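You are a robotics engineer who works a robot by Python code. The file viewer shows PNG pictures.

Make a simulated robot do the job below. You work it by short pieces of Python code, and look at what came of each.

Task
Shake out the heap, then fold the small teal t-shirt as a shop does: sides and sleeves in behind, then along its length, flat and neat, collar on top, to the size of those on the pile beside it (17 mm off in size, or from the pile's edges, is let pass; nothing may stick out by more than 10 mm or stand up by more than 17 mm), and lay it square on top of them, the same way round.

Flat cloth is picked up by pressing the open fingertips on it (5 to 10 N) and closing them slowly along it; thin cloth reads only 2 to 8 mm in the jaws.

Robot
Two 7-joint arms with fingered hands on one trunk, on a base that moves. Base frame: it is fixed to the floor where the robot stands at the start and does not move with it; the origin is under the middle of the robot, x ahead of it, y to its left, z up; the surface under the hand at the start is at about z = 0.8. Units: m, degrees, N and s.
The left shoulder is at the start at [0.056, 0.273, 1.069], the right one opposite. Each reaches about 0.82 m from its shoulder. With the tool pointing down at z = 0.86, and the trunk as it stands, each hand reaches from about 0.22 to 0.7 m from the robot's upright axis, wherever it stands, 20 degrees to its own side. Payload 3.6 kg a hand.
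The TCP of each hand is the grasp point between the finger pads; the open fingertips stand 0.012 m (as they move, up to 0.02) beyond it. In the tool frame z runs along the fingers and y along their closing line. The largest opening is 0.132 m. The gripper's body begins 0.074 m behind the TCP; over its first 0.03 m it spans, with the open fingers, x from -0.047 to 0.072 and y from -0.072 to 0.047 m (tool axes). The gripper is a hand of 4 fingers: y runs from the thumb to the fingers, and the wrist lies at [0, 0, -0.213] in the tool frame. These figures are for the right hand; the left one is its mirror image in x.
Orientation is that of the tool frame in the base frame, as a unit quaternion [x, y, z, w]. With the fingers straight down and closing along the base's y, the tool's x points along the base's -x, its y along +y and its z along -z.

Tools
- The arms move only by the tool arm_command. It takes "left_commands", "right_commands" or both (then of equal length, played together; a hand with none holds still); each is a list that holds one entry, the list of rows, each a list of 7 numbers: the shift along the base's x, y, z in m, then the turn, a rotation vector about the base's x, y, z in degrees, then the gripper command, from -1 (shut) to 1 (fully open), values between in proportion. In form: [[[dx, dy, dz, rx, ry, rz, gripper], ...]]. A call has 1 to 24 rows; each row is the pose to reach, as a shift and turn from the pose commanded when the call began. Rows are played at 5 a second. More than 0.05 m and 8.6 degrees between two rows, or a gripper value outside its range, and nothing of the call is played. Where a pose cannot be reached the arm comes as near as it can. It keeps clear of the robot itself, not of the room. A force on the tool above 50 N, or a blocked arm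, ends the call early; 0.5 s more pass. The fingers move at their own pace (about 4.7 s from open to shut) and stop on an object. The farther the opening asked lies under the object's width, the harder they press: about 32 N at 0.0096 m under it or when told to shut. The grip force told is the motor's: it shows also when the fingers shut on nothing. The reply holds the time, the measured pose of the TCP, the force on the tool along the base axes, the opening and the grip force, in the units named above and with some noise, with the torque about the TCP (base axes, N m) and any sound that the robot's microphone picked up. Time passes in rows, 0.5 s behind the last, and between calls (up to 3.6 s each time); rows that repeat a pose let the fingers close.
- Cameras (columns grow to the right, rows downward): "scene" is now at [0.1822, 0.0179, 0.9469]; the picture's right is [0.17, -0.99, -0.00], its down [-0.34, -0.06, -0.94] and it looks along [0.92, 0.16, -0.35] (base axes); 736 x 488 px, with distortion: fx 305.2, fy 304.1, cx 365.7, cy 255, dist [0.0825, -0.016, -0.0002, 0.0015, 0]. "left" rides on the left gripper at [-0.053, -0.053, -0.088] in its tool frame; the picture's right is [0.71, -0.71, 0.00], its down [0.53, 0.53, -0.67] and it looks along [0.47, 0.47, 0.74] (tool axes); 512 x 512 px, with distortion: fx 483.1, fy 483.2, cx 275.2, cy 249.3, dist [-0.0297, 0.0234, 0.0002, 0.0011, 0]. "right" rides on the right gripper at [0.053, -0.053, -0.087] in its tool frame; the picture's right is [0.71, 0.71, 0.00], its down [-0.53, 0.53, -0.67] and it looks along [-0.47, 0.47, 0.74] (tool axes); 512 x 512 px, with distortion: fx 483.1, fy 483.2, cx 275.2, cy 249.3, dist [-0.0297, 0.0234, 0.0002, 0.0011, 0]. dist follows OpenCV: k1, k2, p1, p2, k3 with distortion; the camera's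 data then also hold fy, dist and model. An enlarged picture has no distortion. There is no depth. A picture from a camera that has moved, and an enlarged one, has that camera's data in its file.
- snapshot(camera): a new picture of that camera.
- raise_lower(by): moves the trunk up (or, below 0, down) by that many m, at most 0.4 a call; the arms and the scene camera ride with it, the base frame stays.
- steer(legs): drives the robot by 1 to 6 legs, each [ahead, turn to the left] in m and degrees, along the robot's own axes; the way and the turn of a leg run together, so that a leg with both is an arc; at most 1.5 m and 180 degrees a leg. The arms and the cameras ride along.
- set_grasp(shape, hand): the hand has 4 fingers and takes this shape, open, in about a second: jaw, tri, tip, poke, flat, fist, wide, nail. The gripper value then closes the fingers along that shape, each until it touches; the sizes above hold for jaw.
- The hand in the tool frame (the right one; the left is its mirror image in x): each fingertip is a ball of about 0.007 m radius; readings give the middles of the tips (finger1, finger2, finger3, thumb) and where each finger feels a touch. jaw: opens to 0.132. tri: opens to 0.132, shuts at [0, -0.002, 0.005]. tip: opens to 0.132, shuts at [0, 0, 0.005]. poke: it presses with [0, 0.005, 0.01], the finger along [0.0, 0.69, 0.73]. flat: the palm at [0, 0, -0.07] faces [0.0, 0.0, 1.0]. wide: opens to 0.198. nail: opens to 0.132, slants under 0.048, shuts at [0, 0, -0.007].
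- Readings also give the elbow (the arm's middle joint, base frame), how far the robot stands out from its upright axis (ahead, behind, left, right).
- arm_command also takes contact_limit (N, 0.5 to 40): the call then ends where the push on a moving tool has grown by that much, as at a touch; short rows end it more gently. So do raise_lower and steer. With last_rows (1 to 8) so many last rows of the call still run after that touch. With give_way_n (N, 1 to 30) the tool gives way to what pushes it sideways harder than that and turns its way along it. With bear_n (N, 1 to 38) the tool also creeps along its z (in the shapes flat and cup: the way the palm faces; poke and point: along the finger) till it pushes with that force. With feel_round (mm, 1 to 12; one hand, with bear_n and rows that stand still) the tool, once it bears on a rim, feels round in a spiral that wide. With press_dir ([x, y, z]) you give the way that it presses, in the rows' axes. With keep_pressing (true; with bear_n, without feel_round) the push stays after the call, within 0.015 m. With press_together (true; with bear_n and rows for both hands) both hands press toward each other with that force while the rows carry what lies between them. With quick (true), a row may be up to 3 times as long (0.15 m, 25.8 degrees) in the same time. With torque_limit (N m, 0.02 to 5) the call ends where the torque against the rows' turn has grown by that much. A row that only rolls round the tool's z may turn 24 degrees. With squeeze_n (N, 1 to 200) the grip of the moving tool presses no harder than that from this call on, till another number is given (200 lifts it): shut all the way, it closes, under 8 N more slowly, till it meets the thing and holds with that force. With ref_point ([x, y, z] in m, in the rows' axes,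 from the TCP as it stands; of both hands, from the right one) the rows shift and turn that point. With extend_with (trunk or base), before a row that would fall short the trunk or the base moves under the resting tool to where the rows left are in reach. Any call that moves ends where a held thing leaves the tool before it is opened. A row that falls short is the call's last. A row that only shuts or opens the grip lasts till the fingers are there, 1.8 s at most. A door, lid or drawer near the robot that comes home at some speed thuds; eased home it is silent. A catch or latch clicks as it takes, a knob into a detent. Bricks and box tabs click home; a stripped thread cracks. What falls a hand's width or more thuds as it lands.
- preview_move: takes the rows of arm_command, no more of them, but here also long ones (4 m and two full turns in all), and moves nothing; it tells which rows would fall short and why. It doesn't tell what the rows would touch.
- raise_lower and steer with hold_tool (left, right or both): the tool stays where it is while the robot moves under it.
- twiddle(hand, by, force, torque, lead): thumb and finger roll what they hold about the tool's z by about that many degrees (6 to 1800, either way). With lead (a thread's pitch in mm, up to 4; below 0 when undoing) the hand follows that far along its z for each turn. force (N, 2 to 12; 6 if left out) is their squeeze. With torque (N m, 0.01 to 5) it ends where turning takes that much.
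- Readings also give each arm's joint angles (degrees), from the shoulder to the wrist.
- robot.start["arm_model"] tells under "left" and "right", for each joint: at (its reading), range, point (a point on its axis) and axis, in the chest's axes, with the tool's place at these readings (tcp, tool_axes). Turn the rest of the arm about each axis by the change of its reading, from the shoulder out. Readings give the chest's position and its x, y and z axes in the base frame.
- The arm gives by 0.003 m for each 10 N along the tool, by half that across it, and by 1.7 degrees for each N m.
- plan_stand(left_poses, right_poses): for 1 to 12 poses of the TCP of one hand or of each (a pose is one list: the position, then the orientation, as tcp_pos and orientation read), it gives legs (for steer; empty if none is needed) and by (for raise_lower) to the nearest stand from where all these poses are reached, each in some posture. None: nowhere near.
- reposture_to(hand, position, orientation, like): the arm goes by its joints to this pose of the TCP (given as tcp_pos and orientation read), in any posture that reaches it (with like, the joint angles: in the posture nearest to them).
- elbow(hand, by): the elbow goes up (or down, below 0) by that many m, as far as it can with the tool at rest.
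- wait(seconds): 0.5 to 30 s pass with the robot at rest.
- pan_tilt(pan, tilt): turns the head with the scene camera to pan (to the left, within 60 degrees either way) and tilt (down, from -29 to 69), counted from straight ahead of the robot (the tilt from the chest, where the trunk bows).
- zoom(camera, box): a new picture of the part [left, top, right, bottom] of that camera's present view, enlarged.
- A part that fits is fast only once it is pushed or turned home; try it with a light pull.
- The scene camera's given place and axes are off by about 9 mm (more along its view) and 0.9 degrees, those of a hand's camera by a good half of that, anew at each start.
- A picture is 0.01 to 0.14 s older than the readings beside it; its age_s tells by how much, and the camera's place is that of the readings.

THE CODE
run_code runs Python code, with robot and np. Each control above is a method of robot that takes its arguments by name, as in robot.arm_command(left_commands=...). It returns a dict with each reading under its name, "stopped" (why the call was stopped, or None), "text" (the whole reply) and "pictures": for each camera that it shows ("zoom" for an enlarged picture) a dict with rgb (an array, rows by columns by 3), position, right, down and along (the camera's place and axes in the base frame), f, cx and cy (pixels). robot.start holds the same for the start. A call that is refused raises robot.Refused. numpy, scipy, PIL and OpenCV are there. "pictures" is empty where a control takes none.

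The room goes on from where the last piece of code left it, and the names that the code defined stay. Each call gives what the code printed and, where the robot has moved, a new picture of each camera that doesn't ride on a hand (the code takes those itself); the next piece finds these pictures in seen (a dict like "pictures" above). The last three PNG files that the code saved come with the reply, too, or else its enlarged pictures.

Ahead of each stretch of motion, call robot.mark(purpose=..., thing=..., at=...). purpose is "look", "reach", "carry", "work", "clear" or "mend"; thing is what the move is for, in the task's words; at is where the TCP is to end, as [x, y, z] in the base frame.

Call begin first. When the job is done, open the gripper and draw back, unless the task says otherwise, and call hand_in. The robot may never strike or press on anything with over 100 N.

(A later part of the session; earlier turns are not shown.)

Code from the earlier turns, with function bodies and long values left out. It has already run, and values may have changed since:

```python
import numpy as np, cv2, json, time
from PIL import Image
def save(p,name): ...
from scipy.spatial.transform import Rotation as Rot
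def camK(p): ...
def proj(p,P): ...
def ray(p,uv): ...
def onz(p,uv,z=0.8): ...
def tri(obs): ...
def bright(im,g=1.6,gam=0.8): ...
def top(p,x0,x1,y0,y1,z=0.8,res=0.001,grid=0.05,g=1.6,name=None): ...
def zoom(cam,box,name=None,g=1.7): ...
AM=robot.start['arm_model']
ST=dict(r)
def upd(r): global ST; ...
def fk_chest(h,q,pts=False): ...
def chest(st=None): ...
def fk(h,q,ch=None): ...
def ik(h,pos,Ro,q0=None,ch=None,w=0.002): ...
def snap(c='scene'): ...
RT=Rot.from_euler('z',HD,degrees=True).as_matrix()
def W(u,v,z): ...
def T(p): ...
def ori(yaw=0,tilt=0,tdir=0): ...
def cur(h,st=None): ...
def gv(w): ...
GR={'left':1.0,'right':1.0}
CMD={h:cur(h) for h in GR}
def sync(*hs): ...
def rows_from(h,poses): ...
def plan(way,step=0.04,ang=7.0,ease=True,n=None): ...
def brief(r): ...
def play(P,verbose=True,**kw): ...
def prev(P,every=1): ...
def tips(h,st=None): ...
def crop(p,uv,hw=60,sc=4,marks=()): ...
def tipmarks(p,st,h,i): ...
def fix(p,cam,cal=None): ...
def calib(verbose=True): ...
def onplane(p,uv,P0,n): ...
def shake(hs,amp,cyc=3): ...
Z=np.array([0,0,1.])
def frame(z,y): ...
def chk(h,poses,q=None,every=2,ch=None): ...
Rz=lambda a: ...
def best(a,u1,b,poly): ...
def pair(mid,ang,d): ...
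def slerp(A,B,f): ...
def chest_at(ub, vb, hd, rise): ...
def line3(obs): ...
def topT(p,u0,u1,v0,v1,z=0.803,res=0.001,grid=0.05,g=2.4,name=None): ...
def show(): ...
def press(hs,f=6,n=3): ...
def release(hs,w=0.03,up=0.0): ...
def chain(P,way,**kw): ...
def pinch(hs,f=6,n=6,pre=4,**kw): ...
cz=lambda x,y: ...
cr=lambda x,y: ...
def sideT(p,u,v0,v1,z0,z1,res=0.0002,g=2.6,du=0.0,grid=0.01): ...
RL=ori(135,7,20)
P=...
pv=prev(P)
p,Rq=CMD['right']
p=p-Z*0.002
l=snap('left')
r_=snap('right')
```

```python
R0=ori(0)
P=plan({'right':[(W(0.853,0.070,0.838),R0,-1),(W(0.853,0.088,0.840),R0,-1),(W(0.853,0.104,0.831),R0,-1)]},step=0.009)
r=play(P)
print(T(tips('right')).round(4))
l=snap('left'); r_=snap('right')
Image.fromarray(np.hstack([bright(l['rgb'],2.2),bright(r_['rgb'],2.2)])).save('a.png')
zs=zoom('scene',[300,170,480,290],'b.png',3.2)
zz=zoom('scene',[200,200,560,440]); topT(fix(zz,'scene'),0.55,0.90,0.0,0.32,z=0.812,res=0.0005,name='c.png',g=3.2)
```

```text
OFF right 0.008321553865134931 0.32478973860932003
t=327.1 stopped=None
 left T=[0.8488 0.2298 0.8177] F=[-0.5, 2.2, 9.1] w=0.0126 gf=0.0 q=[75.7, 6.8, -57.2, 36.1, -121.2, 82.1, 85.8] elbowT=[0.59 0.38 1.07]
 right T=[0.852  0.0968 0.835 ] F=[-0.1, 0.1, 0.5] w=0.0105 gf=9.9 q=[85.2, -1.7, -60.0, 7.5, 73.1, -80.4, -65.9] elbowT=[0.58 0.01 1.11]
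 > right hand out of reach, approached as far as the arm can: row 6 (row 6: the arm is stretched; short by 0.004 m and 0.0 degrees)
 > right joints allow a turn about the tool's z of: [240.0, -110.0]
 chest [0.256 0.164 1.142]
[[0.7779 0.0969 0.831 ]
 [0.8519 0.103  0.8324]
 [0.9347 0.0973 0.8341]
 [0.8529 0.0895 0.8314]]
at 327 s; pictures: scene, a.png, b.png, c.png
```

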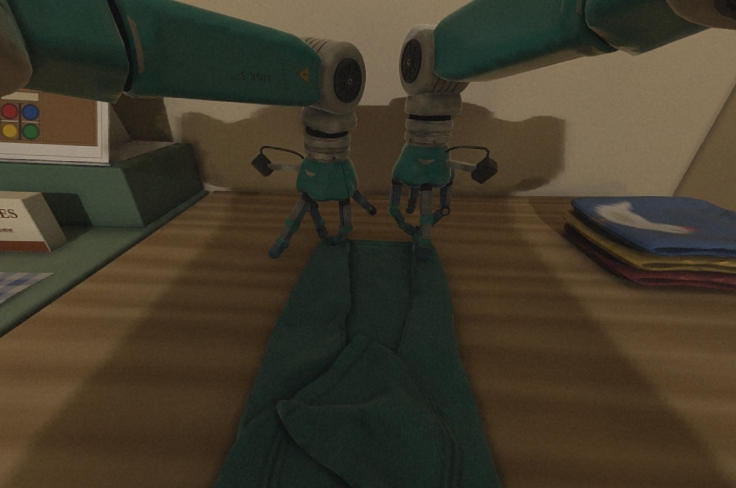

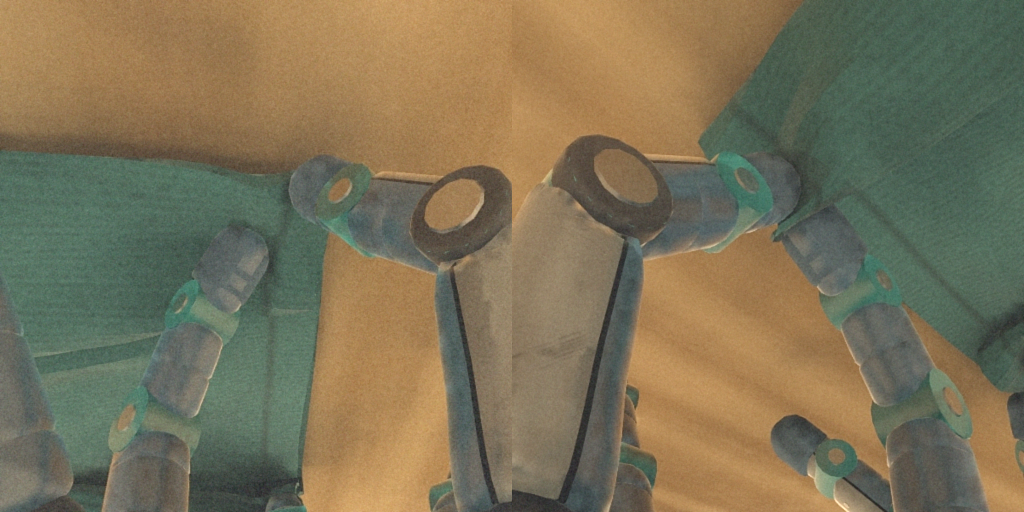

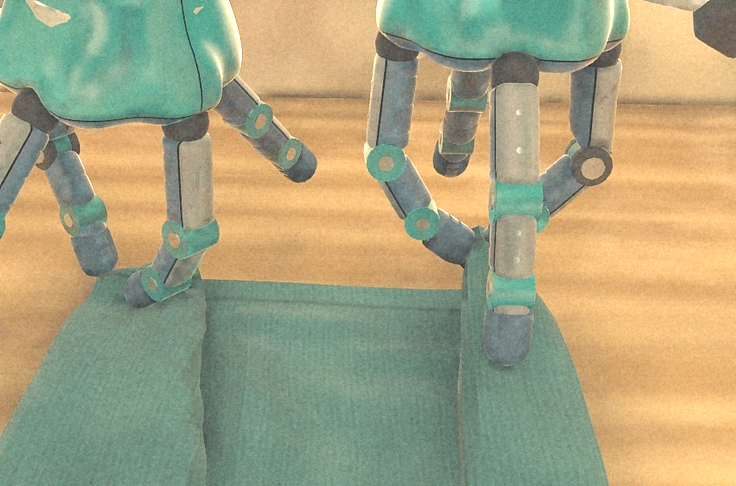

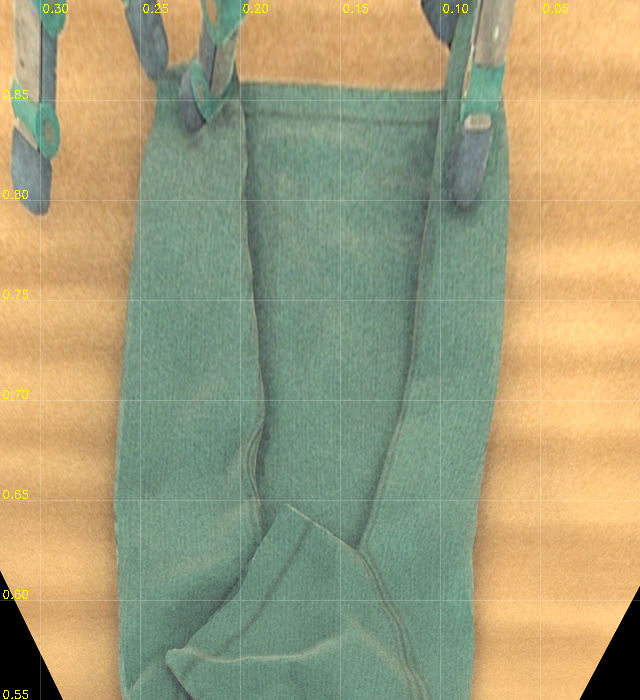

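```python
R1=ori(0,6,45)
P=plan({'right':[(W(0.852,0.110,0.829),R1,-1)]},step=0.006,ang=3)
p=P['right'][-1][0]
P['right']+=[(p,R1,gv(0.012)),(p,R1,gv(0.026)),(p+Z*0.004,R1,gv(0.03)),(p+Z*0.015,R1,gv(0.03))]
r=play(P)
print(T(tips('right')).round(4))
l=snap('left'); r_=snap('right')
Image.fromarray(np.hstack([bright(l['rgb'],2.2),bright(r_['rgb'],2.2)])).save('a.png')
zs=zoom('scene',[300,170,480,290],'b.png',3.2)
zz=zoom('scene',[200,200,560,440]); topT(fix(zz,'scene'),0.55,0.90,0.0,0.32,z=0.812,res=0.0005,name='c.png',g=3.2)
```

```text
t=329.7 stopped=None
 left T=[0.8487 0.2302 0.8175] F=[1.0, 1.6, 8.2] w=0.0139 gf=0.0 q=[75.6, 7.0, -57.2, 36.6, -121.3, 82.2, 86.0] elbowT=[0.59 0.39 1.07]
 right T=[0.8518 0.1104 0.8433] F=[0.0, 0.0, 0.0] w=0.0309 gf=0.1 q=[77.3, 9.5, -55.6, 37.3, 66.1, -82.3, -50.9] elbowT=[ 0.6  -0.07  1.08]
 > right joints allow a turn about the tool's z of: [230.0, -120.0]
 chest [0.256 0.165 1.141]
[[0.7551 0.1103 0.8466]
 [0.8525 0.131  0.8402]
 [0.9474 0.1094 0.8594]
 [0.8518 0.088  0.8369]]
at 330 s; pictures: scene, a.png, b.png, c.png
```

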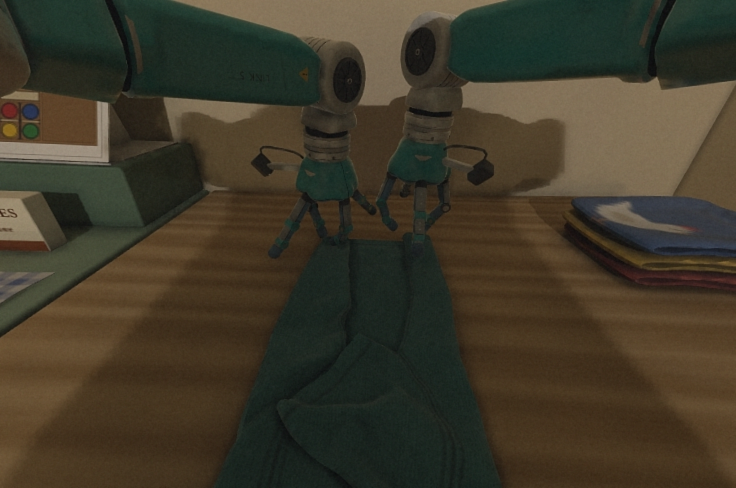

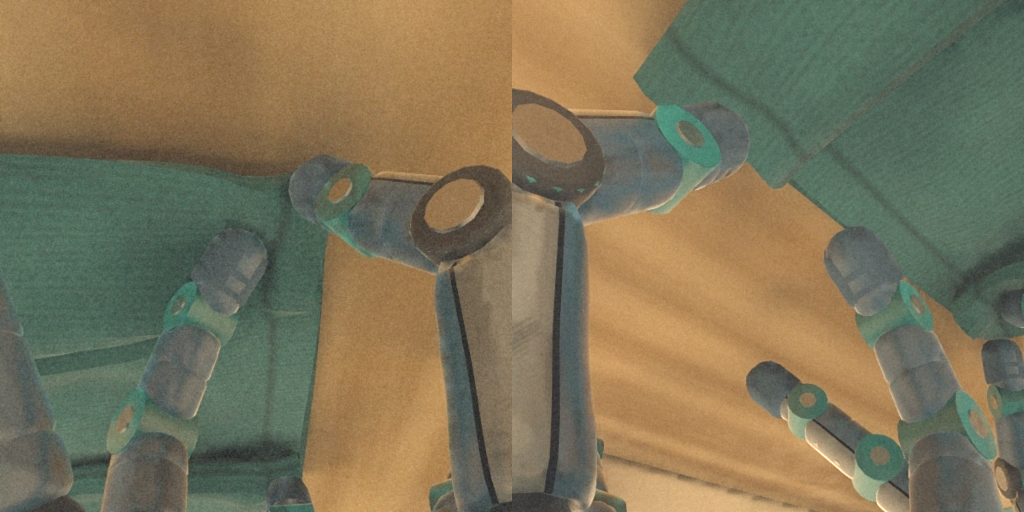

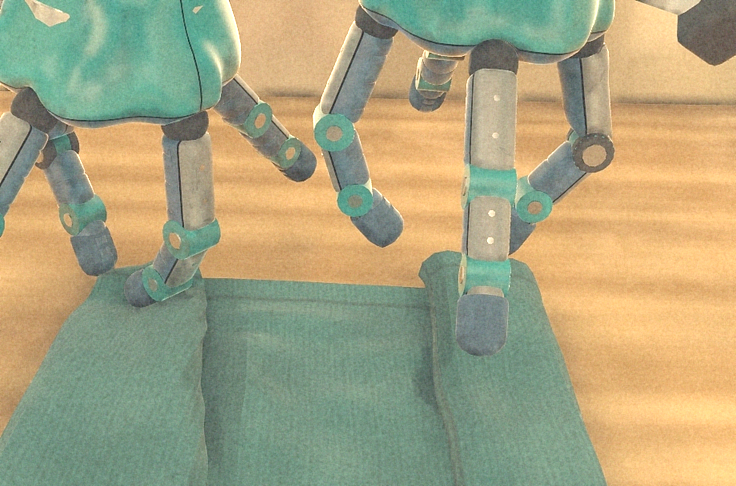

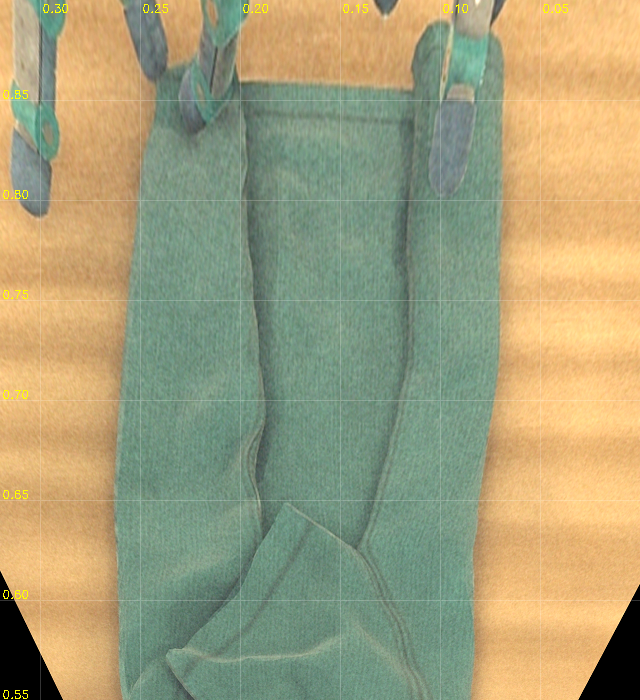

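```python
robot.mark(purpose='work',thing='hem folds of the teal t-shirt',at=W(0.851,0.088,0.817).tolist())
R1=ori(0,3,0)
P=plan({'right':[(W(0.851,0.089,0.838),R1,gv(0.013)),(W(0.851,0.089,0.820),R1,gv(0.013))]},step=0.012)
r=play(P,verbose=False)
r=play({'right':[(CMD['right'][0]-Z*0.003,CMD['right'][1],GR['right'])]*4},bear_n=9)
zs=zoom('scene',[300,170,480,290],'b.png',3.2)
P=plan({'left':[(CMD['left'][0]+Z*0.035,CMD['left'][1],GR['left'])],'right':[(CMD['right'][0]+Z*0.035,ori(0,6,45),GR['right'])]},step=0.015)
r=play(P)
l=snap('left'); r_=snap('right')
Image.fromarray(np.hstack([bright(l['rgb'],2.2),bright(r_['rgb'],2.2)])).save('a.png')
zs=zoom('scene',[300,170,480,290],'c.png',3.2)
```

```text
t=332.8 stopped=None
 left T=[0.8483 0.2299 0.8176] F=[1.4, 1.5, 7.6] w=0.0128 gf=0.0 q=[75.6, 7.0, -57.2, 36.5, -121.3, 82.1, 86.0] elbowT=[0.59 0.39 1.07]
 right T=[0.851  0.0894 0.8156] F=[-1.6, -0.4, 8.7] w=0.0105 gf=0.5 q=[76.7, 7.2, -57.1, 30.8, 64.3, -81.4, -54.5] elbowT=[ 0.59 -0.05  1.07]
 > right joints allow a turn about the tool's z of: [230.0, -120.0]
 chest [0.255 0.164 1.141]
t=334.0 stopped=stopped in row 4 (right hand): the held thing left the tool; the commanded pose is now the measured one
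 left T=[0.8476 0.2291 0.848 ] F=[0.0, 0.6, -0.2] w=0.0134 gf=0.1 q=[77.1, 9.6, -56.5, 41.9, -120.1, 86.3, 88.2] elbowT=[0.59 0.4  1.08]
 right T=[0.851  0.0881 0.8457] F=[0.0, 0.0, 0.0] w=0.0109 gf=0.0 q=[75.0, 13.8, -54.7, 44.1, 65.2, -84.3, -49.4] elbowT=[ 0.6  -0.09  1.07]
 > left joints allow a turn about the tool's z of: [260.0, -90.0]
 > right joints allow a turn about the tool's z of: [230.0, -120.0]
 > stopped in row 4 (right hand): the held thing left the tool; the commanded pose is now the measured one
 chest [0.256 0.165 1.141]
at 334 s; pictures: scene, b.png, a.png, c.png
```

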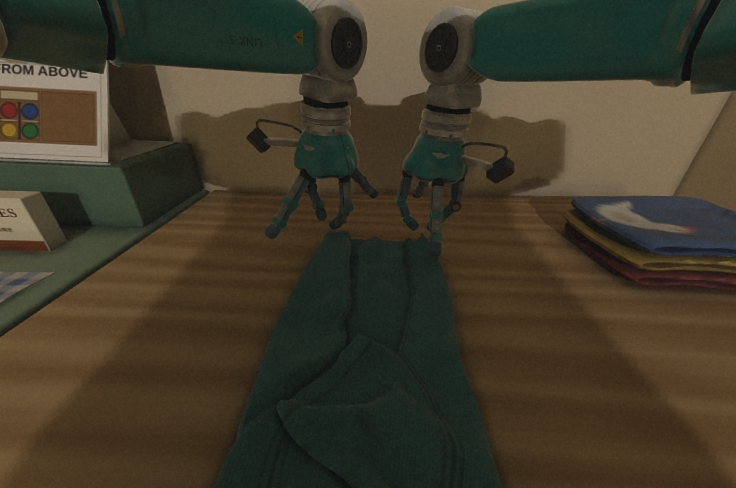

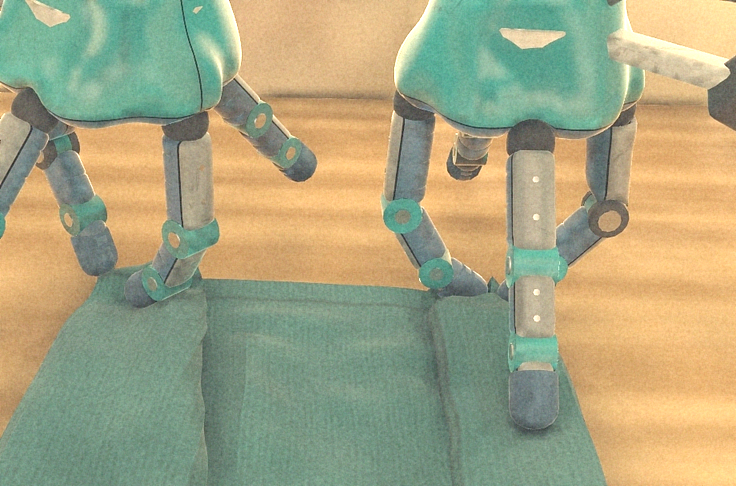

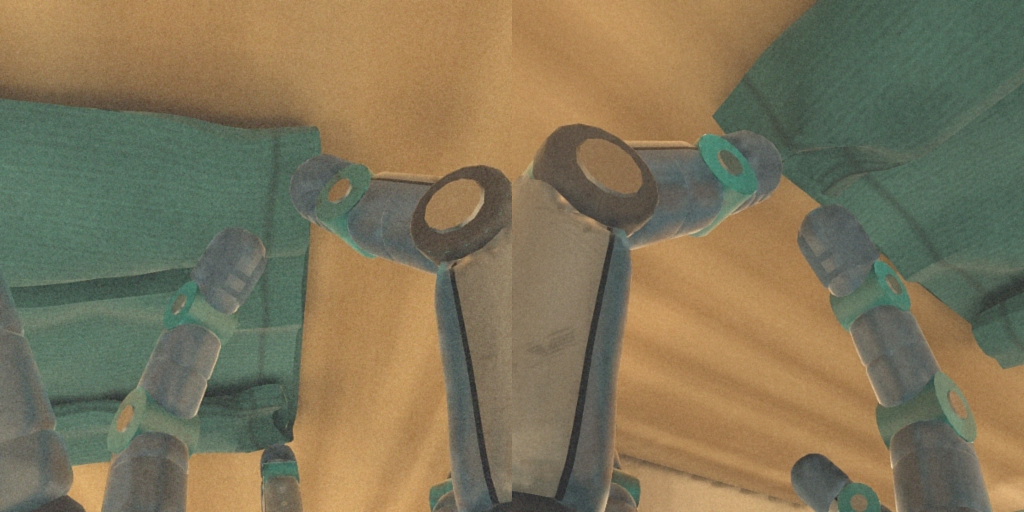

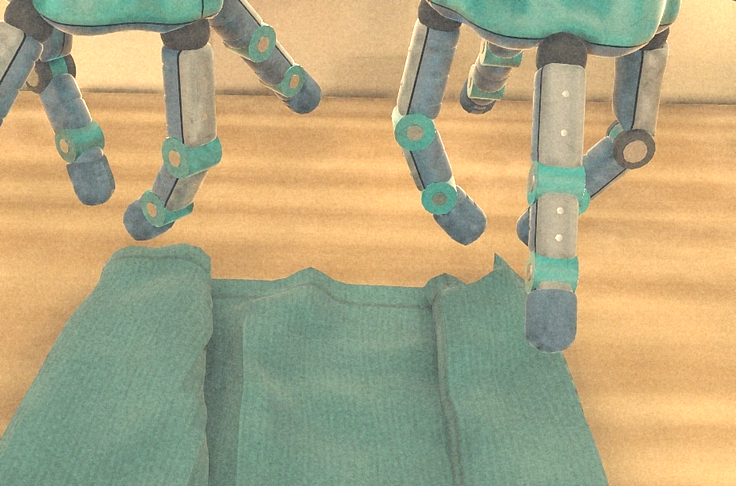

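```python
print(AM['left']['range'],AM['right']['range'])
def clampR(h,pitch,yaw,toe,cam='top'):
    """pitch 0: tool along +u (horizontal); 90: down. yaw about vertical. toe>0: fingers point toward the other hand. cloth plane holds tool z and the hand-to-hand line."""
    sg=1 if h=='left' else -1
    z=np.array([np.cos(np.radians(toe)),-sg*np.sin(np.radians(toe)),0]); n=np.array([0,0,1.]); o=sg*np.cross(n,z)  # o: outward
    c={'top':n,'out':o,'bot':-n,'in':-o}[cam]
    # camera direction in tool: left (-1,-1)/sqrt2, right (1,-1)/sqrt2
    d=np.cross(z,c)   # z x c
    if h=='left': x=(-c+d)/np.sqrt(2)
    else: x=(c+d)/np.sqrt(2)
    y=np.cross(z,x); M=np.c_[x,y,z]
    return RT@Rz(yaw)@Rot.from_euler('y',pitch,degrees=True).as_matrix()@M
for h in('left','right'):
    M=clampR(h,0,0,0); cp=np.array([-0.053 if h=='left' else 0.053,-0.053,0]); print(h,T(M@cp).round(3),np.linalg.det(M))
```

```text
[[-66.0, 170.0], [-23.0, 147.0], [-147.0, 147.0], [2.0, 144.0], [-164.0, 164.0], [-115.0, 115.0], [-172.0, 172.0]] [[-66.0, 170.0], [-23.0, 147.0], [-147.0, 147.0], [2.0, 144.0], [-164.0, 164.0], [-115.0, 115.0], [-172.0, 172.0]]
left [-0.    -0.     0.075] 0.9999999999999999
right [0.    0.    0.075] 0.9999999999999999
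at 334 s; pictures: none, as the robot has not moved
```

```python
def ikbest(h,pos,Ro,ch,seeds=None):
    best=None
    for q0 in seeds or ([70,30,-55,70,-115,85,30],[70,30,-55,70,65,-85,-60],[70,30,-55,70,65,-85,100],[70,30,-55,70,-115,85,-130],[20,20,-10,100,0,20,0],[20,20,-10,100,90,30,0],[20,20,-10,100,-90,30,0]):
        q,e,ea=ik(h,pos,Ro,q0,ch)
        if best is None or e+ea*0.002<best[1]+best[2]*0.002-1e-4: best=(q,e,ea)
    return best
def track(h,seq,q0):
    q=np.array(q0,float); out=[]
    for name,pos,Ro,ch in seq:
        q,e,ea=ik(h,pos,Ro,q,ch); P_=fk(h,q,ch)[2]
        out.append('%-6s q=%s e=%.4f/%.1f elbow=%s wrist=%s'%(name,q.round(),e,ea,T(P_[3]).round(2),T(P_[5]).round(2)))
    return out
for ub,vb,hd,rise in[(0.22,-0.10,-40,0.08),(0.24,-0.08,-30,0.05),(0.24,-0.12,-35,0.05)]:
    ch=chest_at(ub,vb,hd,rise); print('stand',ub,vb,hd,rise)
    for h,u in(('left',0.907),('right',0.777)):
        toe={'left':-8,'right':22}[h]
        seq=[('hang',W(u,-0.15,1.07),clampR(h,85,-90,toe,'out'),ch),('mid',W(u,-0.25,0.97),clampR(h,90,-90,toe,'out'),ch),('end',W(u,-0.33,0.90),clampR(h,100,-90,toe,'out'),ch)]
        q0=[70,30,-55,70,-115,85,30] if h=='left' else [70,30,-55,70,65,-85,-60]
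        print(h); print('\n'.join(track(h,seq,q0)))
```

```text
stand 0.22 -0.1 -40 0.08
left
hang   q=[  77.   64.  -42.   75. -100.  107.   20.] e=0.0000/0.0 elbow=[0.75 0.1  1.16] wrist=[ 0.88 -0.13  1.28]
mid    q=[  79.   45.  -51.   58. -110.   99.   20.] e=0.0000/0.0 elbow=[ 0.74 -0.    1.12] wrist=[ 0.88 -0.25  1.18]
end    q=[  90.   17.  -70.   11. -106.   87.    6.] e=0.0120/3.6 elbow=[ 0.66 -0.14  1.12] wrist=[ 0.86 -0.35  1.11]
right
hang   q=[130. -20. -90.  22. 115. -66. -17.] e=0.0303/8.6 elbow=[ 0.38 -0.27  1.22] wrist=[ 0.64 -0.16  1.25]
mid    q=[113. -20. -90.  14. 110. -64. -28.] e=0.0106/3.0 elbow=[ 0.39 -0.3   1.16] wrist=[ 0.68 -0.25  1.16]
end    q=[100. -14. -89.  11. 115. -59. -42.] e=0.0082/2.2 elbow=[ 0.39 -0.35  1.12] wrist=[ 0.68 -0.36  1.09]
stand 0.24 -0.08 -30 0.05
left
hang   q=[  92.   45.  -47.   59. -104.  108.   16.] e=0.0000/0.0 elbow=[0.73 0.08 1.16] wrist=[ 0.88 -0.13  1.28]
mid    q=[  96.   21.  -55.   27. -112.   96.    8.] e=0.0000/0.0 elbow=[ 0.69 -0.04  1.13] wrist=[ 0.88 -0.25  1.18]
end    q=[  97.    6.  -76.   11. -100.   82.    8.] e=0.0338/10.2 elbow=[ 0.63 -0.1   1.11] wrist=[ 0.83 -0.31  1.11]
right
hang   q=[125. -18. -52.  11.  74. -86. -21.] e=0.0020/0.6 elbow=[ 0.43 -0.23  1.2 ] wrist=[ 0.69 -0.13  1.27]
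mid    q=[111. -15. -45.   5.  65. -81. -33.] e=0.0202/6.1 elbow=[ 0.45 -0.28  1.15] wrist=[ 0.74 -0.24  1.18]
end    q=[ 99.  -7. -32.   5.  60. -76. -45.] e=0.0256/7.5 elbow=[ 0.46 -0.34  1.12] wrist=[ 0.75 -0.37  1.1 ]
stand 0.24 -0.12 -35 0.05
left
hang   q=[ 83.  60. -42.  75. -99. 111.  20.] e=0.0000/0.0 elbow=[0.75 0.09 1.14] wrist=[ 0.88 -0.13  1.28]
mid    q=[  84.   42.  -51.   60. -109.  103.   21.] e=0.0000/0.0 elbow=[ 0.75 -0.    1.11] wrist=[ 0.88 -0.25  1.18]
end    q=[  94.   13.  -68.   11. -108.   91.    5.] e=0.0084/2.6 elbow=[ 0.66 -0.15  1.11] wrist=[ 0.86 -0.35  1.11]
right
hang   q=[133. -20. -89.  16. 116. -75. -17.] e=0.0173/5.1 elbow=[ 0.41 -0.27  1.2 ] wrist=[ 0.67 -0.15  1.26]
mid    q=[119.  -7. -95.  37. 113. -65. -14.] e=0.0000/0.0 elbow=[ 0.43 -0.36  1.18] wrist=[ 0.7  -0.25  1.17]
end    q=[106.   6. -95.  48. 112. -54. -19.] e=0.0000/0.0 elbow=[ 0.43 -0.45  1.14] wrist=[ 0.7  -0.36  1.09]
at 334 s; pictures: none, as the robot has not moved
```

```python
res=[]
for hd in(-25,-32,-40):
  for vb in(-0.08,-0.12):
    for rise in(0.03,0.09):
      ch=chest_at(0.25,vb,hd,rise)
      row=[]
      for h,u,toes in(('left',0.907,(-10,-18,-26)),('right',0.777,(18,26,34))):
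        for toe in toes:
            q=np.array([70,30,-55,70,-115,85,30] if h=='left' else [110,0,-70,50,95,-75,-20],float); w=0; q4=99; q2=99; el=9
            for v,z,pt in((-0.17,1.06,90),(-0.26,0.97,92),(-0.325,0.90,103)):
                q,e,ea=ik(h,W(u,v,z),clampR(h,pt,-90,toe,'out'),q,ch); w=max(w,e); q4=min(q4,q[3]); q2=min(q2,q[1]); el=min(el,T(fk(h,q,ch)[2][3])[1])
            row.append('%s%d:%.0fmm/q4 %.0f/q2 %.0f'%(h[0],toe,w*1000,q4,q2))
      print(hd,vb,rise,' | '.join(row))
```

```text
-25 -0.08 0.03 l-10:41mm/q4 11/q2 1 | l-18:32mm/q4 11/q2 -1 | l-26:23mm/q4 11/q2 -2 | r18:0mm/q4 41/q2 3 | r26:0mm/q4 57/q2 10 | r34:0mm/q4 69/q2 14
-25 -0.08 0.09 l-10:45mm/q4 11/q2 -1 | l-18:36mm/q4 11/q2 -2 | l-26:28mm/q4 11/q2 -4 | r18:0mm/q4 47/q2 3 | r26:0mm/q4 62/q2 9 | r34:0mm/q4 72/q2 12
-25 -0.12 0.03 l-10:27mm/q4 11/q2 3 | l-18:17mm/q4 11/q2 2 | l-26:8mm/q4 11/q2 -1 | r18:0mm/q4 28/q2 -6 | r26:0mm/q4 50/q2 3 | r34:0mm/q4 63/q2 8
-25 -0.12 0.09 l-10:30mm/q4 11/q2 1 | l-18:21mm/q4 11/q2 -0 | l-26:12mm/q4 11/q2 -2 | r18:0mm/q4 38/q2 -4 | r26:0mm/q4 55/q2 2 | r34:0mm/q4 66/q2 6
-32 -0.08 0.03 l-10:25mm/q4 11/q2 7 | l-18:15mm/q4 11/q2 5 | l-26:7mm/q4 11/q2 3 | r18:19mm/q4 5/q2 -15 | r26:0mm/q4 42/q2 -2 | r34:0mm/q4 58/q2 4
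-32 -0.08 0.09 l-10:28mm/q4 11/q2 6 | l-18:19mm/q4 11/q2 4 | l-26:11mm/q4 11/q2 1 | r18:0mm/q4 23/q2 -13 | r26:0mm/q4 48/q2 -2 | r34:0mm/q4 61/q2 3
-32 -0.12 0.03 l-10:11mm/q4 11/q2 10 | l-18:1mm/q4 12/q2 8 | l-26:0mm/q4 39/q2 17 | r18:20mm/q4 5/q2 -17 | r26:0mm/q4 31/q2 -10 | r34:0mm/q4 51/q2 -2
-32 -0.12 0.09 l-10:14mm/q4 11/q2 8 | l-18:5mm/q4 11/q2 6 | l-26:0mm/q4 30/q2 12 | r18:4mm/q4 13/q2 -20 | r26:0mm/q4 39/q2 -9 | r34:0mm/q4 55/q2 -3
-40 -0.08 0.03 l-10:6mm/q4 11/q2 15 | l-18:0mm/q4 28/q2 20 | l-26:0mm/q4 44/q2 24 | r18:16mm/q4 5/q2 -19 | r26:16mm/q4 5/q2 -20 | r34:0mm/q4 42/q2 -7
-40 -0.08 0.09 l-10:10mm/q4 11/q2 13 | l-18:1mm/q4 12/q2 11 | l-26:0mm/q4 37/q2 20 | r18:13mm/q4 11/q2 -20 | r26:0mm/q4 22/q2 -19 | r34:0mm/q4 47/q2 -8
-40 -0.12 0.03 l-10:0mm/q4 38/q2 29 | l-18:0mm/q4 51/q2 32 | l-26:0mm/q4 61/q2 34 | r18:22mm/q4 5/q2 -20 | r26:9mm/q4 17/q2 -20 | r34:0mm/q4 32/q2 -15
-40 -0.12 0.09 l-10:0mm/q4 31/q2 23 | l-18:0mm/q4 47/q2 28 | l-26:0mm/q4 57/q2 30 | r18:19mm/q4 11/q2 -20 | r26:6mm/q4 24/q2 -20 | r34:0mm/q4 39/q2 -15
at 334 s; pictures: none, as the robot has not moved
```

```python
robot.mark(purpose='reach',thing='hem corners of the teal t-shirt',at=W(0.843,0.228,0.815).tolist())
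r=upd(robot.raise_lower(by=-0.06,hold_tool='both')); brief(r); sync()
P=plan({'left':[(W(0.843,0.232,0.862),ori(122),gv(0.03)),(W(0.843,0.228,0.846),ori(110),gv(0.03))],
        'right':[(W(0.839,0.078,0.862),ori(60),gv(0.03)),(W(0.839,0.083,0.846),ori(110),gv(0.03))]},ang=8)
pv=prev(P)
# idle-finger clearance along the way
def fing(h,p,Rq):
    out=[]
    for s in(1,-1):
        a=np.array([s*0.035,0,-0.07]); b=np.array([s*0.096,0,-0.009]); out+= [p+Rq@(a+(b-a)*t) for t in np.linspace(0,1,6)]
        a=np.array([0,s*0.035,-0.07]); b=np.array([0,s*0.045,-0.035]); c=np.array([0,s*0.022,0.005]); out+=[p+Rq@x for x in(a,(a+b)/2,b,(b+c)/2,c)]
    return np.array(out)
def clear(P):
    return np.round([np.min(np.linalg.norm(fing('left',*a[:2])[:,None]-fing('right',*b[:2])[None],axis=2)) for a,b in zip(P['left'],P['right'])],3)
print(clear(P))
```

```text
t=335.6 stopped=None
 left T=[0.8478 0.2291 0.8485] F=[-0.1, 0.4, -0.1] w=0.0139 gf=0.0 q=[81.5, 13.8, -54.0, 49.7, -118.3, 93.6, 91.4] elbowT=[0.61 0.41 1.04]
 right T=[0.8511 0.0882 0.8467] F=[0.2, -0.2, 0.1] w=0.0126 gf=0.1 q=[79.3, 18.1, -52.3, 51.8, 67.0, -91.2, -45.5] elbowT=[ 0.61 -0.11  1.04]
 chest [0.262 0.164 1.084]
every row is in reach
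left fingertips at the last pose, as now bent (base frame): [[0.763, 0.417, 0.853], [0.794, 0.329, 0.841], [0.85, 0.249, 0.855], [0.818, 0.341, 0.841]]
right fingertips at the last pose, as now bent (base frame): [[0.864, 0.106, 0.853], [0.809, 0.185, 0.84], [0.778, 0.273, 0.852], [0.832, 0.197, 0.84]]
[0.067 0.061 0.05  0.038 0.026 0.014 0.005 0.011 0.014 0.021 0.028 0.036
 0.042 0.042 0.044]
at 336 s; pictures: scene
```

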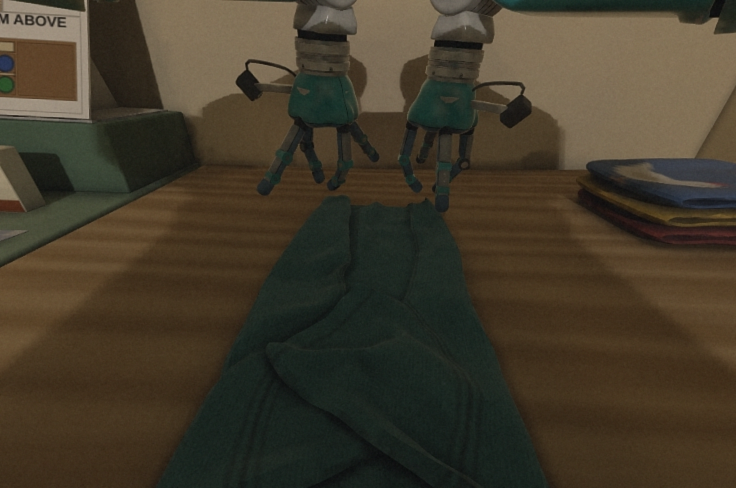

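```python
P=plan({'left':[(W(0.843,0.232,0.858),ori(122),gv(0.03)),(W(0.843,0.228,0.846),ori(110),gv(0.03))],
        'right':[(W(0.843,0.083,0.858),ori(-35),gv(0.03)),(W(0.839,0.083,0.846),ori(-70),gv(0.03))]},ang=8)
print(clear(P)); pv=prev(P)
if 'every row is in reach' in pv['text']:
    r=play(P)
    l=snap('left'); r_=snap('right')
    Image.fromarray(np.hstack([bright(l['rgb'],2.2),bright(r_['rgb'],2.2)])).save('a.png')
    a=topT(fix(l,'left'),0.78,0.90,0.17,0.29,z=0.815,res=0.00025,grid=0.02,g=2.4,name='b.png')
    b=topT(fix(r_,'right'),0.78,0.90,0.02,0.14,z=0.815,res=0.00025,grid=0.02,g=2.4,name='c.png')
    print(T(tips('left')).round(3),T(tips('right')).round(3))
```

```text
[0.062 0.057 0.053 0.049 0.047 0.044 0.043 0.044 0.044 0.044]
every row is in reach
left fingertips at the last pose, as now bent (base frame): [[0.763, 0.417, 0.853], [0.794, 0.329, 0.841], [0.85, 0.249, 0.855], [0.818, 0.341, 0.841]]
right fingertips at the last pose, as now bent (base frame): [[0.777, 0.275, 0.853], [0.832, 0.197, 0.84], [0.863, 0.108, 0.852], [0.809, 0.185, 0.84]]
t=338.0 stopped=None
 left T=[0.8428 0.2276 0.8458] F=[-0.1, 0.1, 0.1] w=0.0300 gf=0.1 q=[83.5, 12.1, -54.1, 41.4, -111.7, 93.8, 61.7] elbowT=[0.61 0.4  1.05]
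 right T=[0.8393 0.0827 0.8451] F=[0.0, 0.2, 0.0] w=0.0296 gf=0.1 q=[78.6, 14.2, -45.9, 47.8, 60.7, -98.7, 21.5] elbowT=[ 0.61 -0.09  1.03]
 > left joints allow a turn about the tool's z of: [230.0, -110.0]
 > right joints allow a turn about the tool's z of: [160.0, -190.0]
 chest [0.262 0.164 1.084]
[[0.811 0.315 0.852]
 [0.822 0.22  0.841]
 [0.876 0.138 0.856]
 [0.862 0.235 0.841]] [[ 0.807  0.172  0.854]
 [ 0.86   0.09   0.84 ]
 [ 0.871 -0.005  0.852]
 [ 0.819  0.074  0.84 ]]
at 338 s; pictures: scene, a.png, b.png, c.png
```

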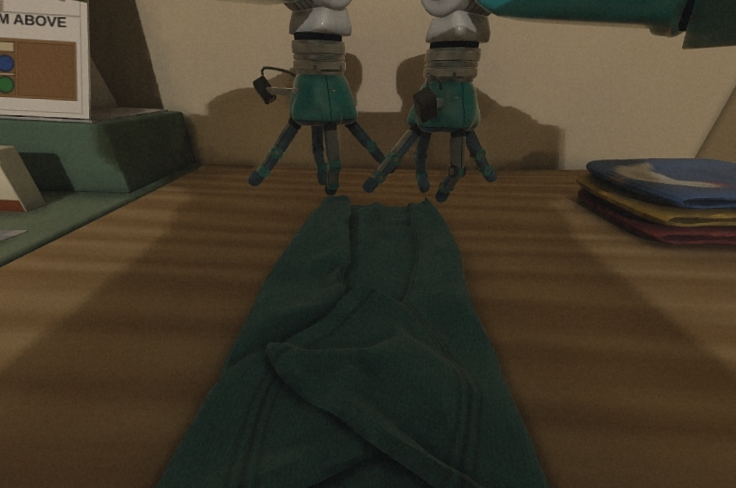

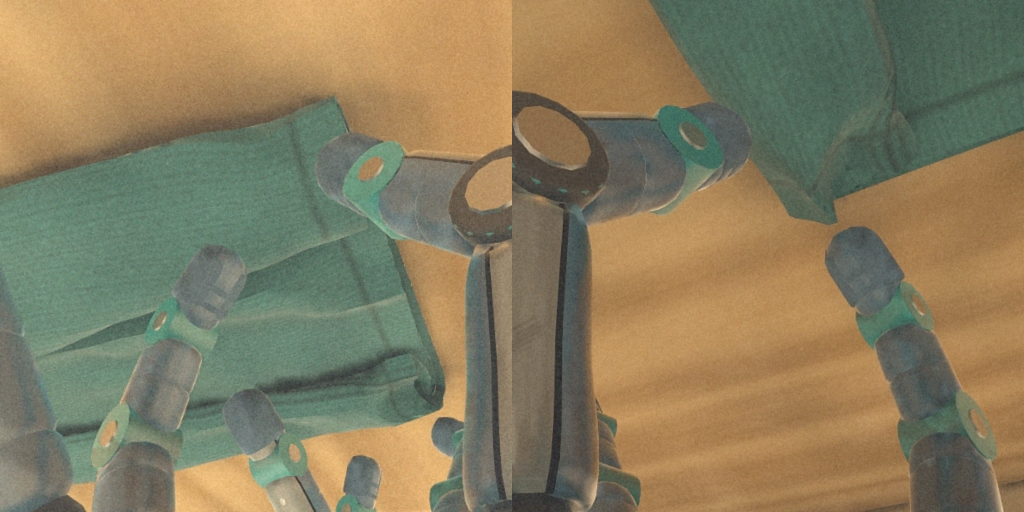

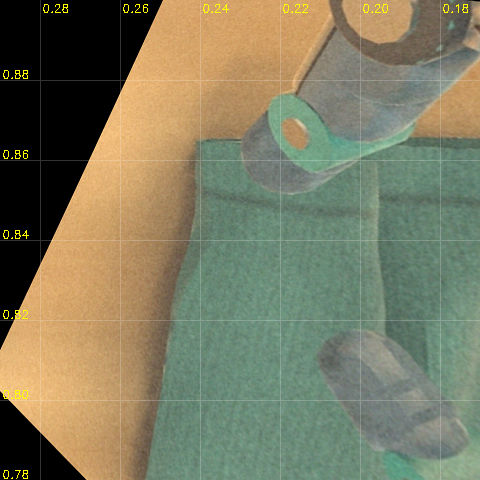

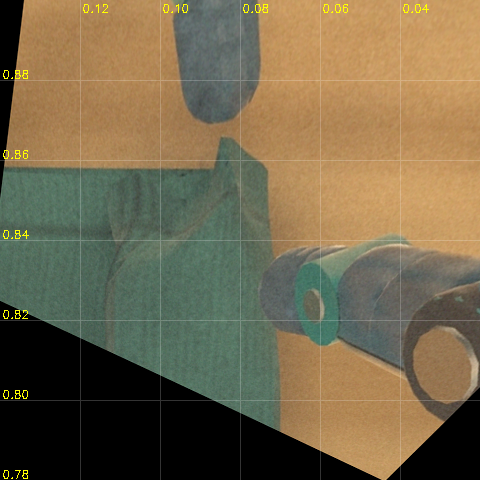

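```python
P=plan({'left':[(W(0.844,0.227,0.820),ori(110),gv(0.03))],'right':[(W(0.841,0.088,0.820),ori(-70),gv(0.03))]},step=0.012)
r=play(P)
r=pinch(['left','right'],f=7,n=7,pre=4,squeeze_n=15)
for h in('left','right'):
    t=tips(h); print(h,T(t).round(4),np.linalg.norm(t[1]-t[3]).round(4))
l=snap('left'); r_=snap('right')
Image.fromarray(np.hstack([bright(l['rgb'],2.2),bright(r_['rgb'],2.2)])).save('a.png')
zs=zoom('scene',[290,140,490,273],'b.png',3.2)
```

```text
t=339.2 stopped=None
 left T=[0.8437 0.227  0.8197] F=[0.1, 0.3, 0.3] w=0.0302 gf=0.1 q=[82.0, 10.5, -55.2, 38.6, -112.4, 90.9, 60.4] elbowT=[0.6  0.39 1.04]
 right T=[0.8407 0.0886 0.8187] F=[0.0, -0.1, 1.4] w=0.0298 gf=0.1 q=[77.5, 11.9, -46.7, 44.0, 59.4, -95.4, 20.0] elbowT=[ 0.6  -0.08  1.02]
 > left joints allow a turn about the tool's z of: [230.0, -110.0]
 > right joints allow a turn about the tool's z of: [160.0, -190.0]
 chest [0.262 0.164 1.084]
t=344.0 stopped=None
 left T=[0.8432 0.2265 0.8096] F=[-1.2, 0.0, 6.6] w=0.0168 gf=15.2 q=[81.5, 9.8, -55.7, 37.2, -112.6, 89.4, 59.7] elbowT=[0.6  0.39 1.04]
 right T=[0.8401 0.0879 0.8137] F=[-1.4, -0.9, 6.9] w=0.0166 gf=15.1 q=[77.2, 11.6, -46.8, 43.3, 59.2, -94.7, 19.5] elbowT=[ 0.6  -0.08  1.02]
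 > left joints allow a turn about the tool's z of: [230.0, -110.0]
 > right joints allow a turn about the tool's z of: [160.0, -190.0]
 chest [0.261 0.164 1.084]
left [[0.8175 0.2971 0.8058]
 [0.8376 0.224  0.8104]
 [0.8696 0.1546 0.8062]
 [0.8515 0.2294 0.8076]] 0.0152
right [[0.8138 0.1601 0.8104]
 [0.847  0.0904 0.8122]
 [0.8662 0.0168 0.8085]
 [0.8326 0.0851 0.8129]] 0.0153
at 344 s; pictures: scene, a.png, b.png
```

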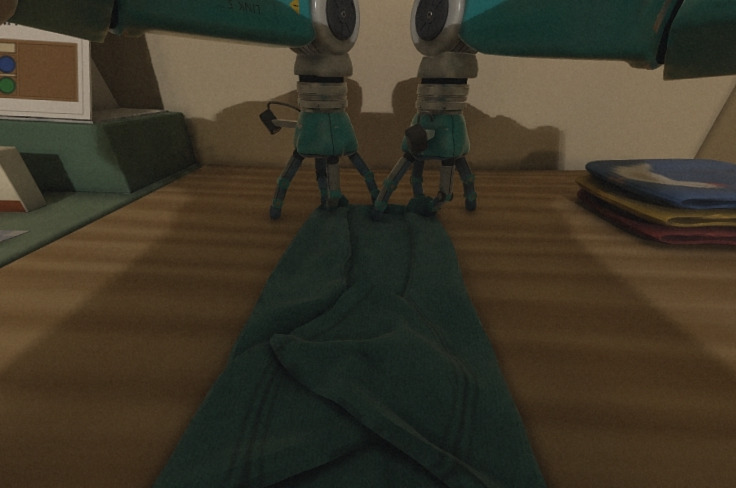

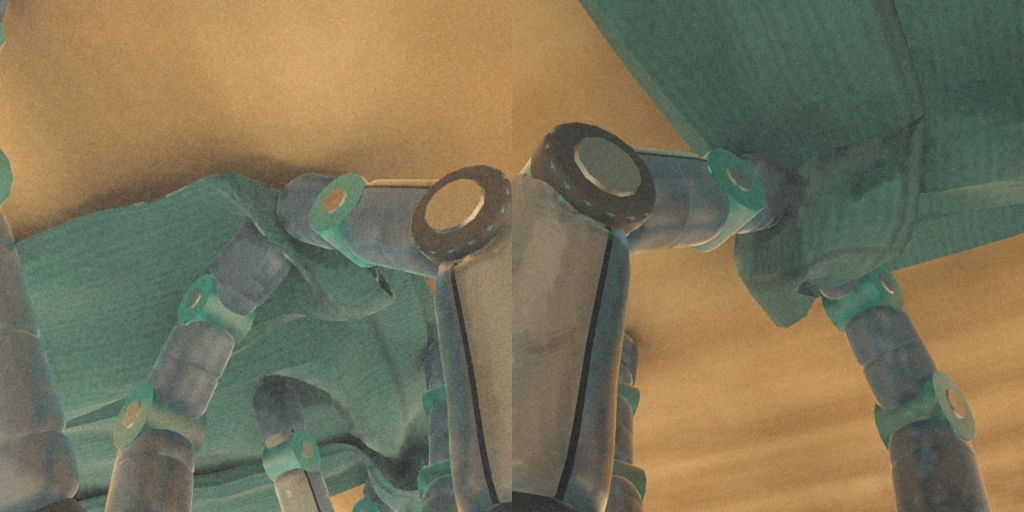

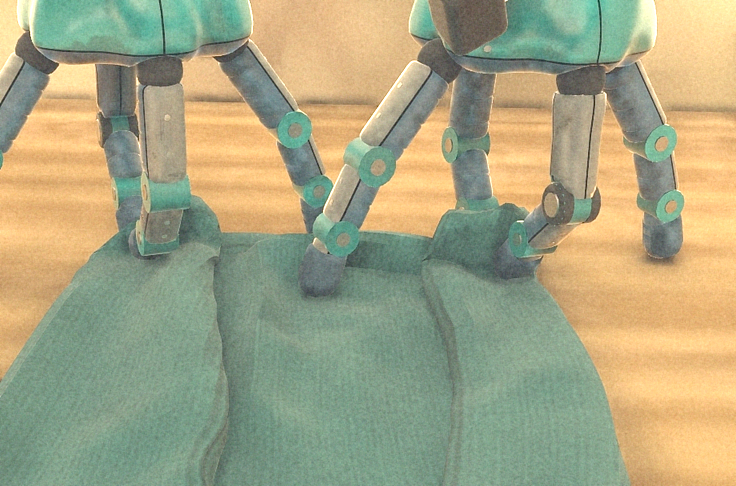

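```python
robot.mark(purpose='work',thing='length fold of the teal t-shirt',at=W(0.485,0.247,0.835).tolist())
RLh,RRh=ori(110),ori(-70)
def hp(u,z,dv=0.0,du=0.003):
    return {'left':(W(u+du/2,0.2265+dv,z),RLh,-1),'right':(W(u-du/2,0.088+dv,z+0.002),RRh,-1)}
def ways(*pts): return {h:[p[h] for p in pts] for h in('left','right')}
P=plan(ways(hp(0.836,0.835),hp(0.815,0.868,0.001)),step=0.014)
r=play(P)
for h in('left','right'):
    t=tips(h); print(h,np.linalg.norm(t[1]-t[3]).round(4))
l=snap('left'); r_=snap('right')
Image.fromarray(np.hstack([bright(l['rgb'],2.2),bright(r_['rgb'],2.2)])).save('a.png')
zs=zoom('scene',[260,110,530,290],'b.png',3.2)
```

```text
t=346.0 stopped=None
 left T=[0.817  0.2282 0.8643] F=[-0.2, 0.3, 0.1] w=0.0134 gf=14.8 q=[81.7, 16.9, -54.1, 55.2, -109.9, 98.5, 69.1] elbowT=[0.61 0.43 1.05]
 right T=[0.8147 0.0883 0.8667] F=[-0.1, -0.2, 0.0] w=0.0145 gf=15.0 q=[76.5, 16.7, -44.2, 59.8, 60.7, -104.3, 28.8] elbowT=[ 0.61 -0.11  1.02]
 > left joints allow a turn about the tool's z of: [240.0, -120.0]
 > right joints allow a turn about the tool's z of: [150.0, -200.0]
 chest [0.262 0.164 1.084]
left 0.0139
right 0.0155
at 347 s; pictures: scene, a.png, b.png
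```

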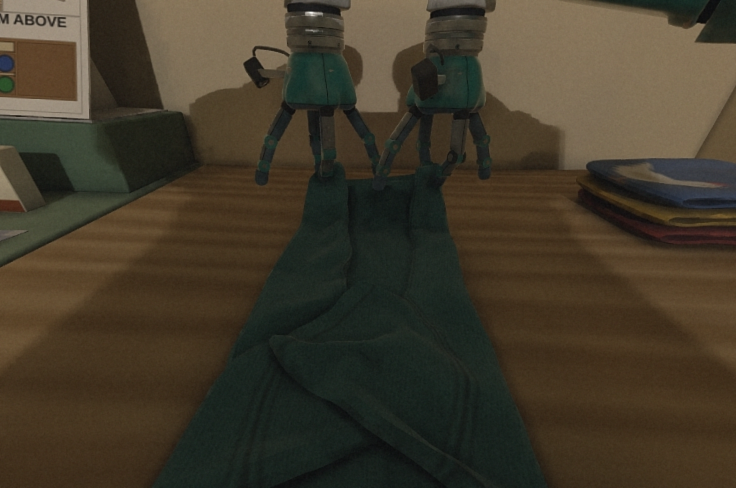

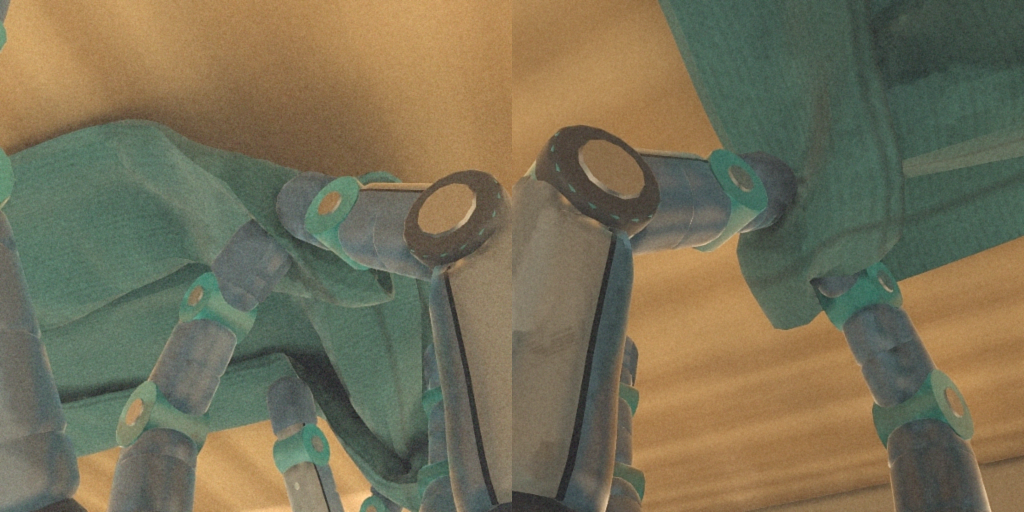

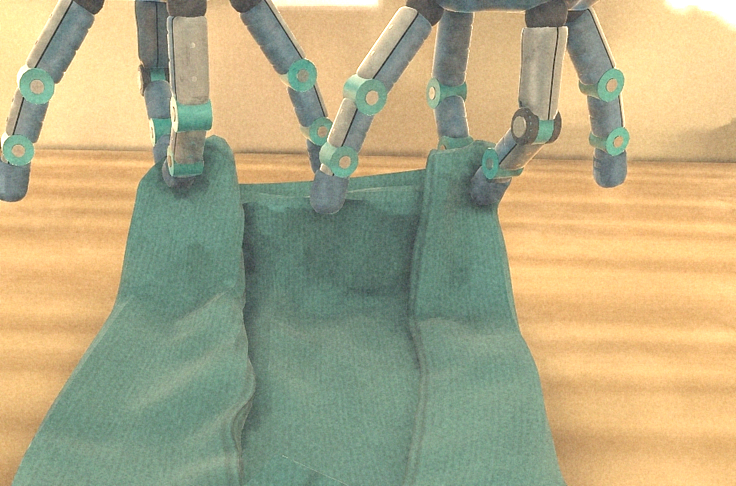

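```python
def hp(u,z,dv=0.0,du=0.003,t=0):
    return {'left':(W(u+du/2,0.2265+dv,z),ori(110,t,20),-1),'right':(W(u-du/2,0.088+dv,z+0.002),ori(-70,t,20),-1)}
def ch_(ub,rise): return chest_at(ub,0.166,0,rise)
for h in('left','right'):
    seq=[]
    for n_,a,c in[('a',hp(0.755,0.885,0.004,t=5),ch_(0.248,0.04)),('b',hp(0.755,0.965,0.004,t=5),ch_(0.248,0.12)),('c',hp(0.585,0.965,0.004,t=5),ch_(0.078,0.12)),('d',hp(0.52,0.90,0.014,t=15),ch_(0.078,0.12)),('e',hp(0.482,0.835,0.02,t=22),ch_(0.078,0.12))]:
        seq.append((n_,a[h][0],a[h][1],c))
    print(h); print('\n'.join(track(h,seq,ST[h+'_joint angles'])))
```

```text
left
a      q=[  78.   24.  -53.   82. -111.  105.   86.] e=0.0000/0.0 elbow=[0.61 0.47 1.03] wrist=[0.74 0.22 1.1 ]
b      q=[  76.   23.  -54.   80. -111.  104.   85.] e=0.0000/0.0 elbow=[0.6  0.47 1.11] wrist=[0.74 0.22 1.18]
c      q=[  76.   23.  -54.   80. -111.  104.   85.] e=0.0000/0.0 elbow=[0.43 0.47 1.11] wrist=[0.57 0.22 1.18]
d      q=[  66.   26.  -61.  103. -124.  104.  101.] e=0.0000/0.0 elbow=[0.41 0.5  1.06] wrist=[0.47 0.22 1.11]
e      q=[  60.   26.  -71.  110. -138.  102.  109.] e=0.0000/0.0 elbow=[0.39 0.51 1.02] wrist=[0.41 0.22 1.03]
right
a      q=[  70.   22.  -42.   86.   61. -111.   43.] e=0.0000/0.0 elbow=[ 0.6  -0.14  0.99] wrist=[0.74 0.09 1.1 ]
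b      q=[  69.   21.  -42.   84.   61. -110.   42.] e=0.0000/0.0 elbow=[ 0.59 -0.14  1.08] wrist=[0.74 0.09 1.18]
c      q=[  69.   21.  -42.   84.   61. -110.   42.] e=0.0000/0.0 elbow=[ 0.42 -0.14  1.08] wrist=[0.57 0.09 1.18]
d      q=[  55.   24.  -48.  107.   49. -104.   53.] e=0.0000/0.0 elbow=[ 0.38 -0.18  1.01] wrist=[0.47 0.08 1.11]
e      q=[ 45.  25. -57. 115.  34. -96.  58.] e=0.0000/0.0 elbow=[ 0.35 -0.19  0.96] wrist=[0.41 0.08 1.03]
at 347 s; pictures: none, as the robot has not moved
```

```python
P=plan(ways(hp(0.755,0.888,0.004,t=5)),step=0.018)
r=play(P,verbose=False); print(r['stopped'])
r=upd(robot.raise_lower(by=0.075)); print(r['stopped']); sync()
r=upd(robot.steer(legs=[[-0.17,0]])); brief(r); sync()
print(T([*r['robot x, y, heading'][:2],0]),r['robot x, y, heading'])
for h in('left','right'):
    t=tips(h); print(h,np.linalg.norm(t[1]-t[3]).round(4))
l=snap('left'); r_=snap('right'); s=snap('scene')
Image.fromarray(np.hstack([bright(l['rgb'],2.2),bright(r_['rgb'],2.2)])).save('a.png')
zs=zoom('scene',[200,130,560,370],'b.png',3.0)
```

```text
None
None
t=352.0 stopped=None
 left T=[0.5851 0.2306 0.9597] F=[-0.2, 0.5, -0.4] w=0.0134 gf=15.6 q=[83.7, 27.8, -66.4, 80.5, -100.0, 94.5, 87.1] elbowT=[0.43 0.48 1.15]
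 right T=[0.5821 0.0916 0.9621] F=[0.1, 0.3, 0.0] w=0.0145 gf=15.1 q=[70.2, 22.8, -45.2, 84.5, 63.5, -107.6, 43.7] elbowT=[ 0.42 -0.15  1.08]
 chest [0.083 0.164 1.156]
[0.07498056 0.1603786  0.        ] [0.0537, 0.1687, 7.3]
left 0.0139
right 0.0155
at 353 s; pictures: scene, a.png, b.png
```

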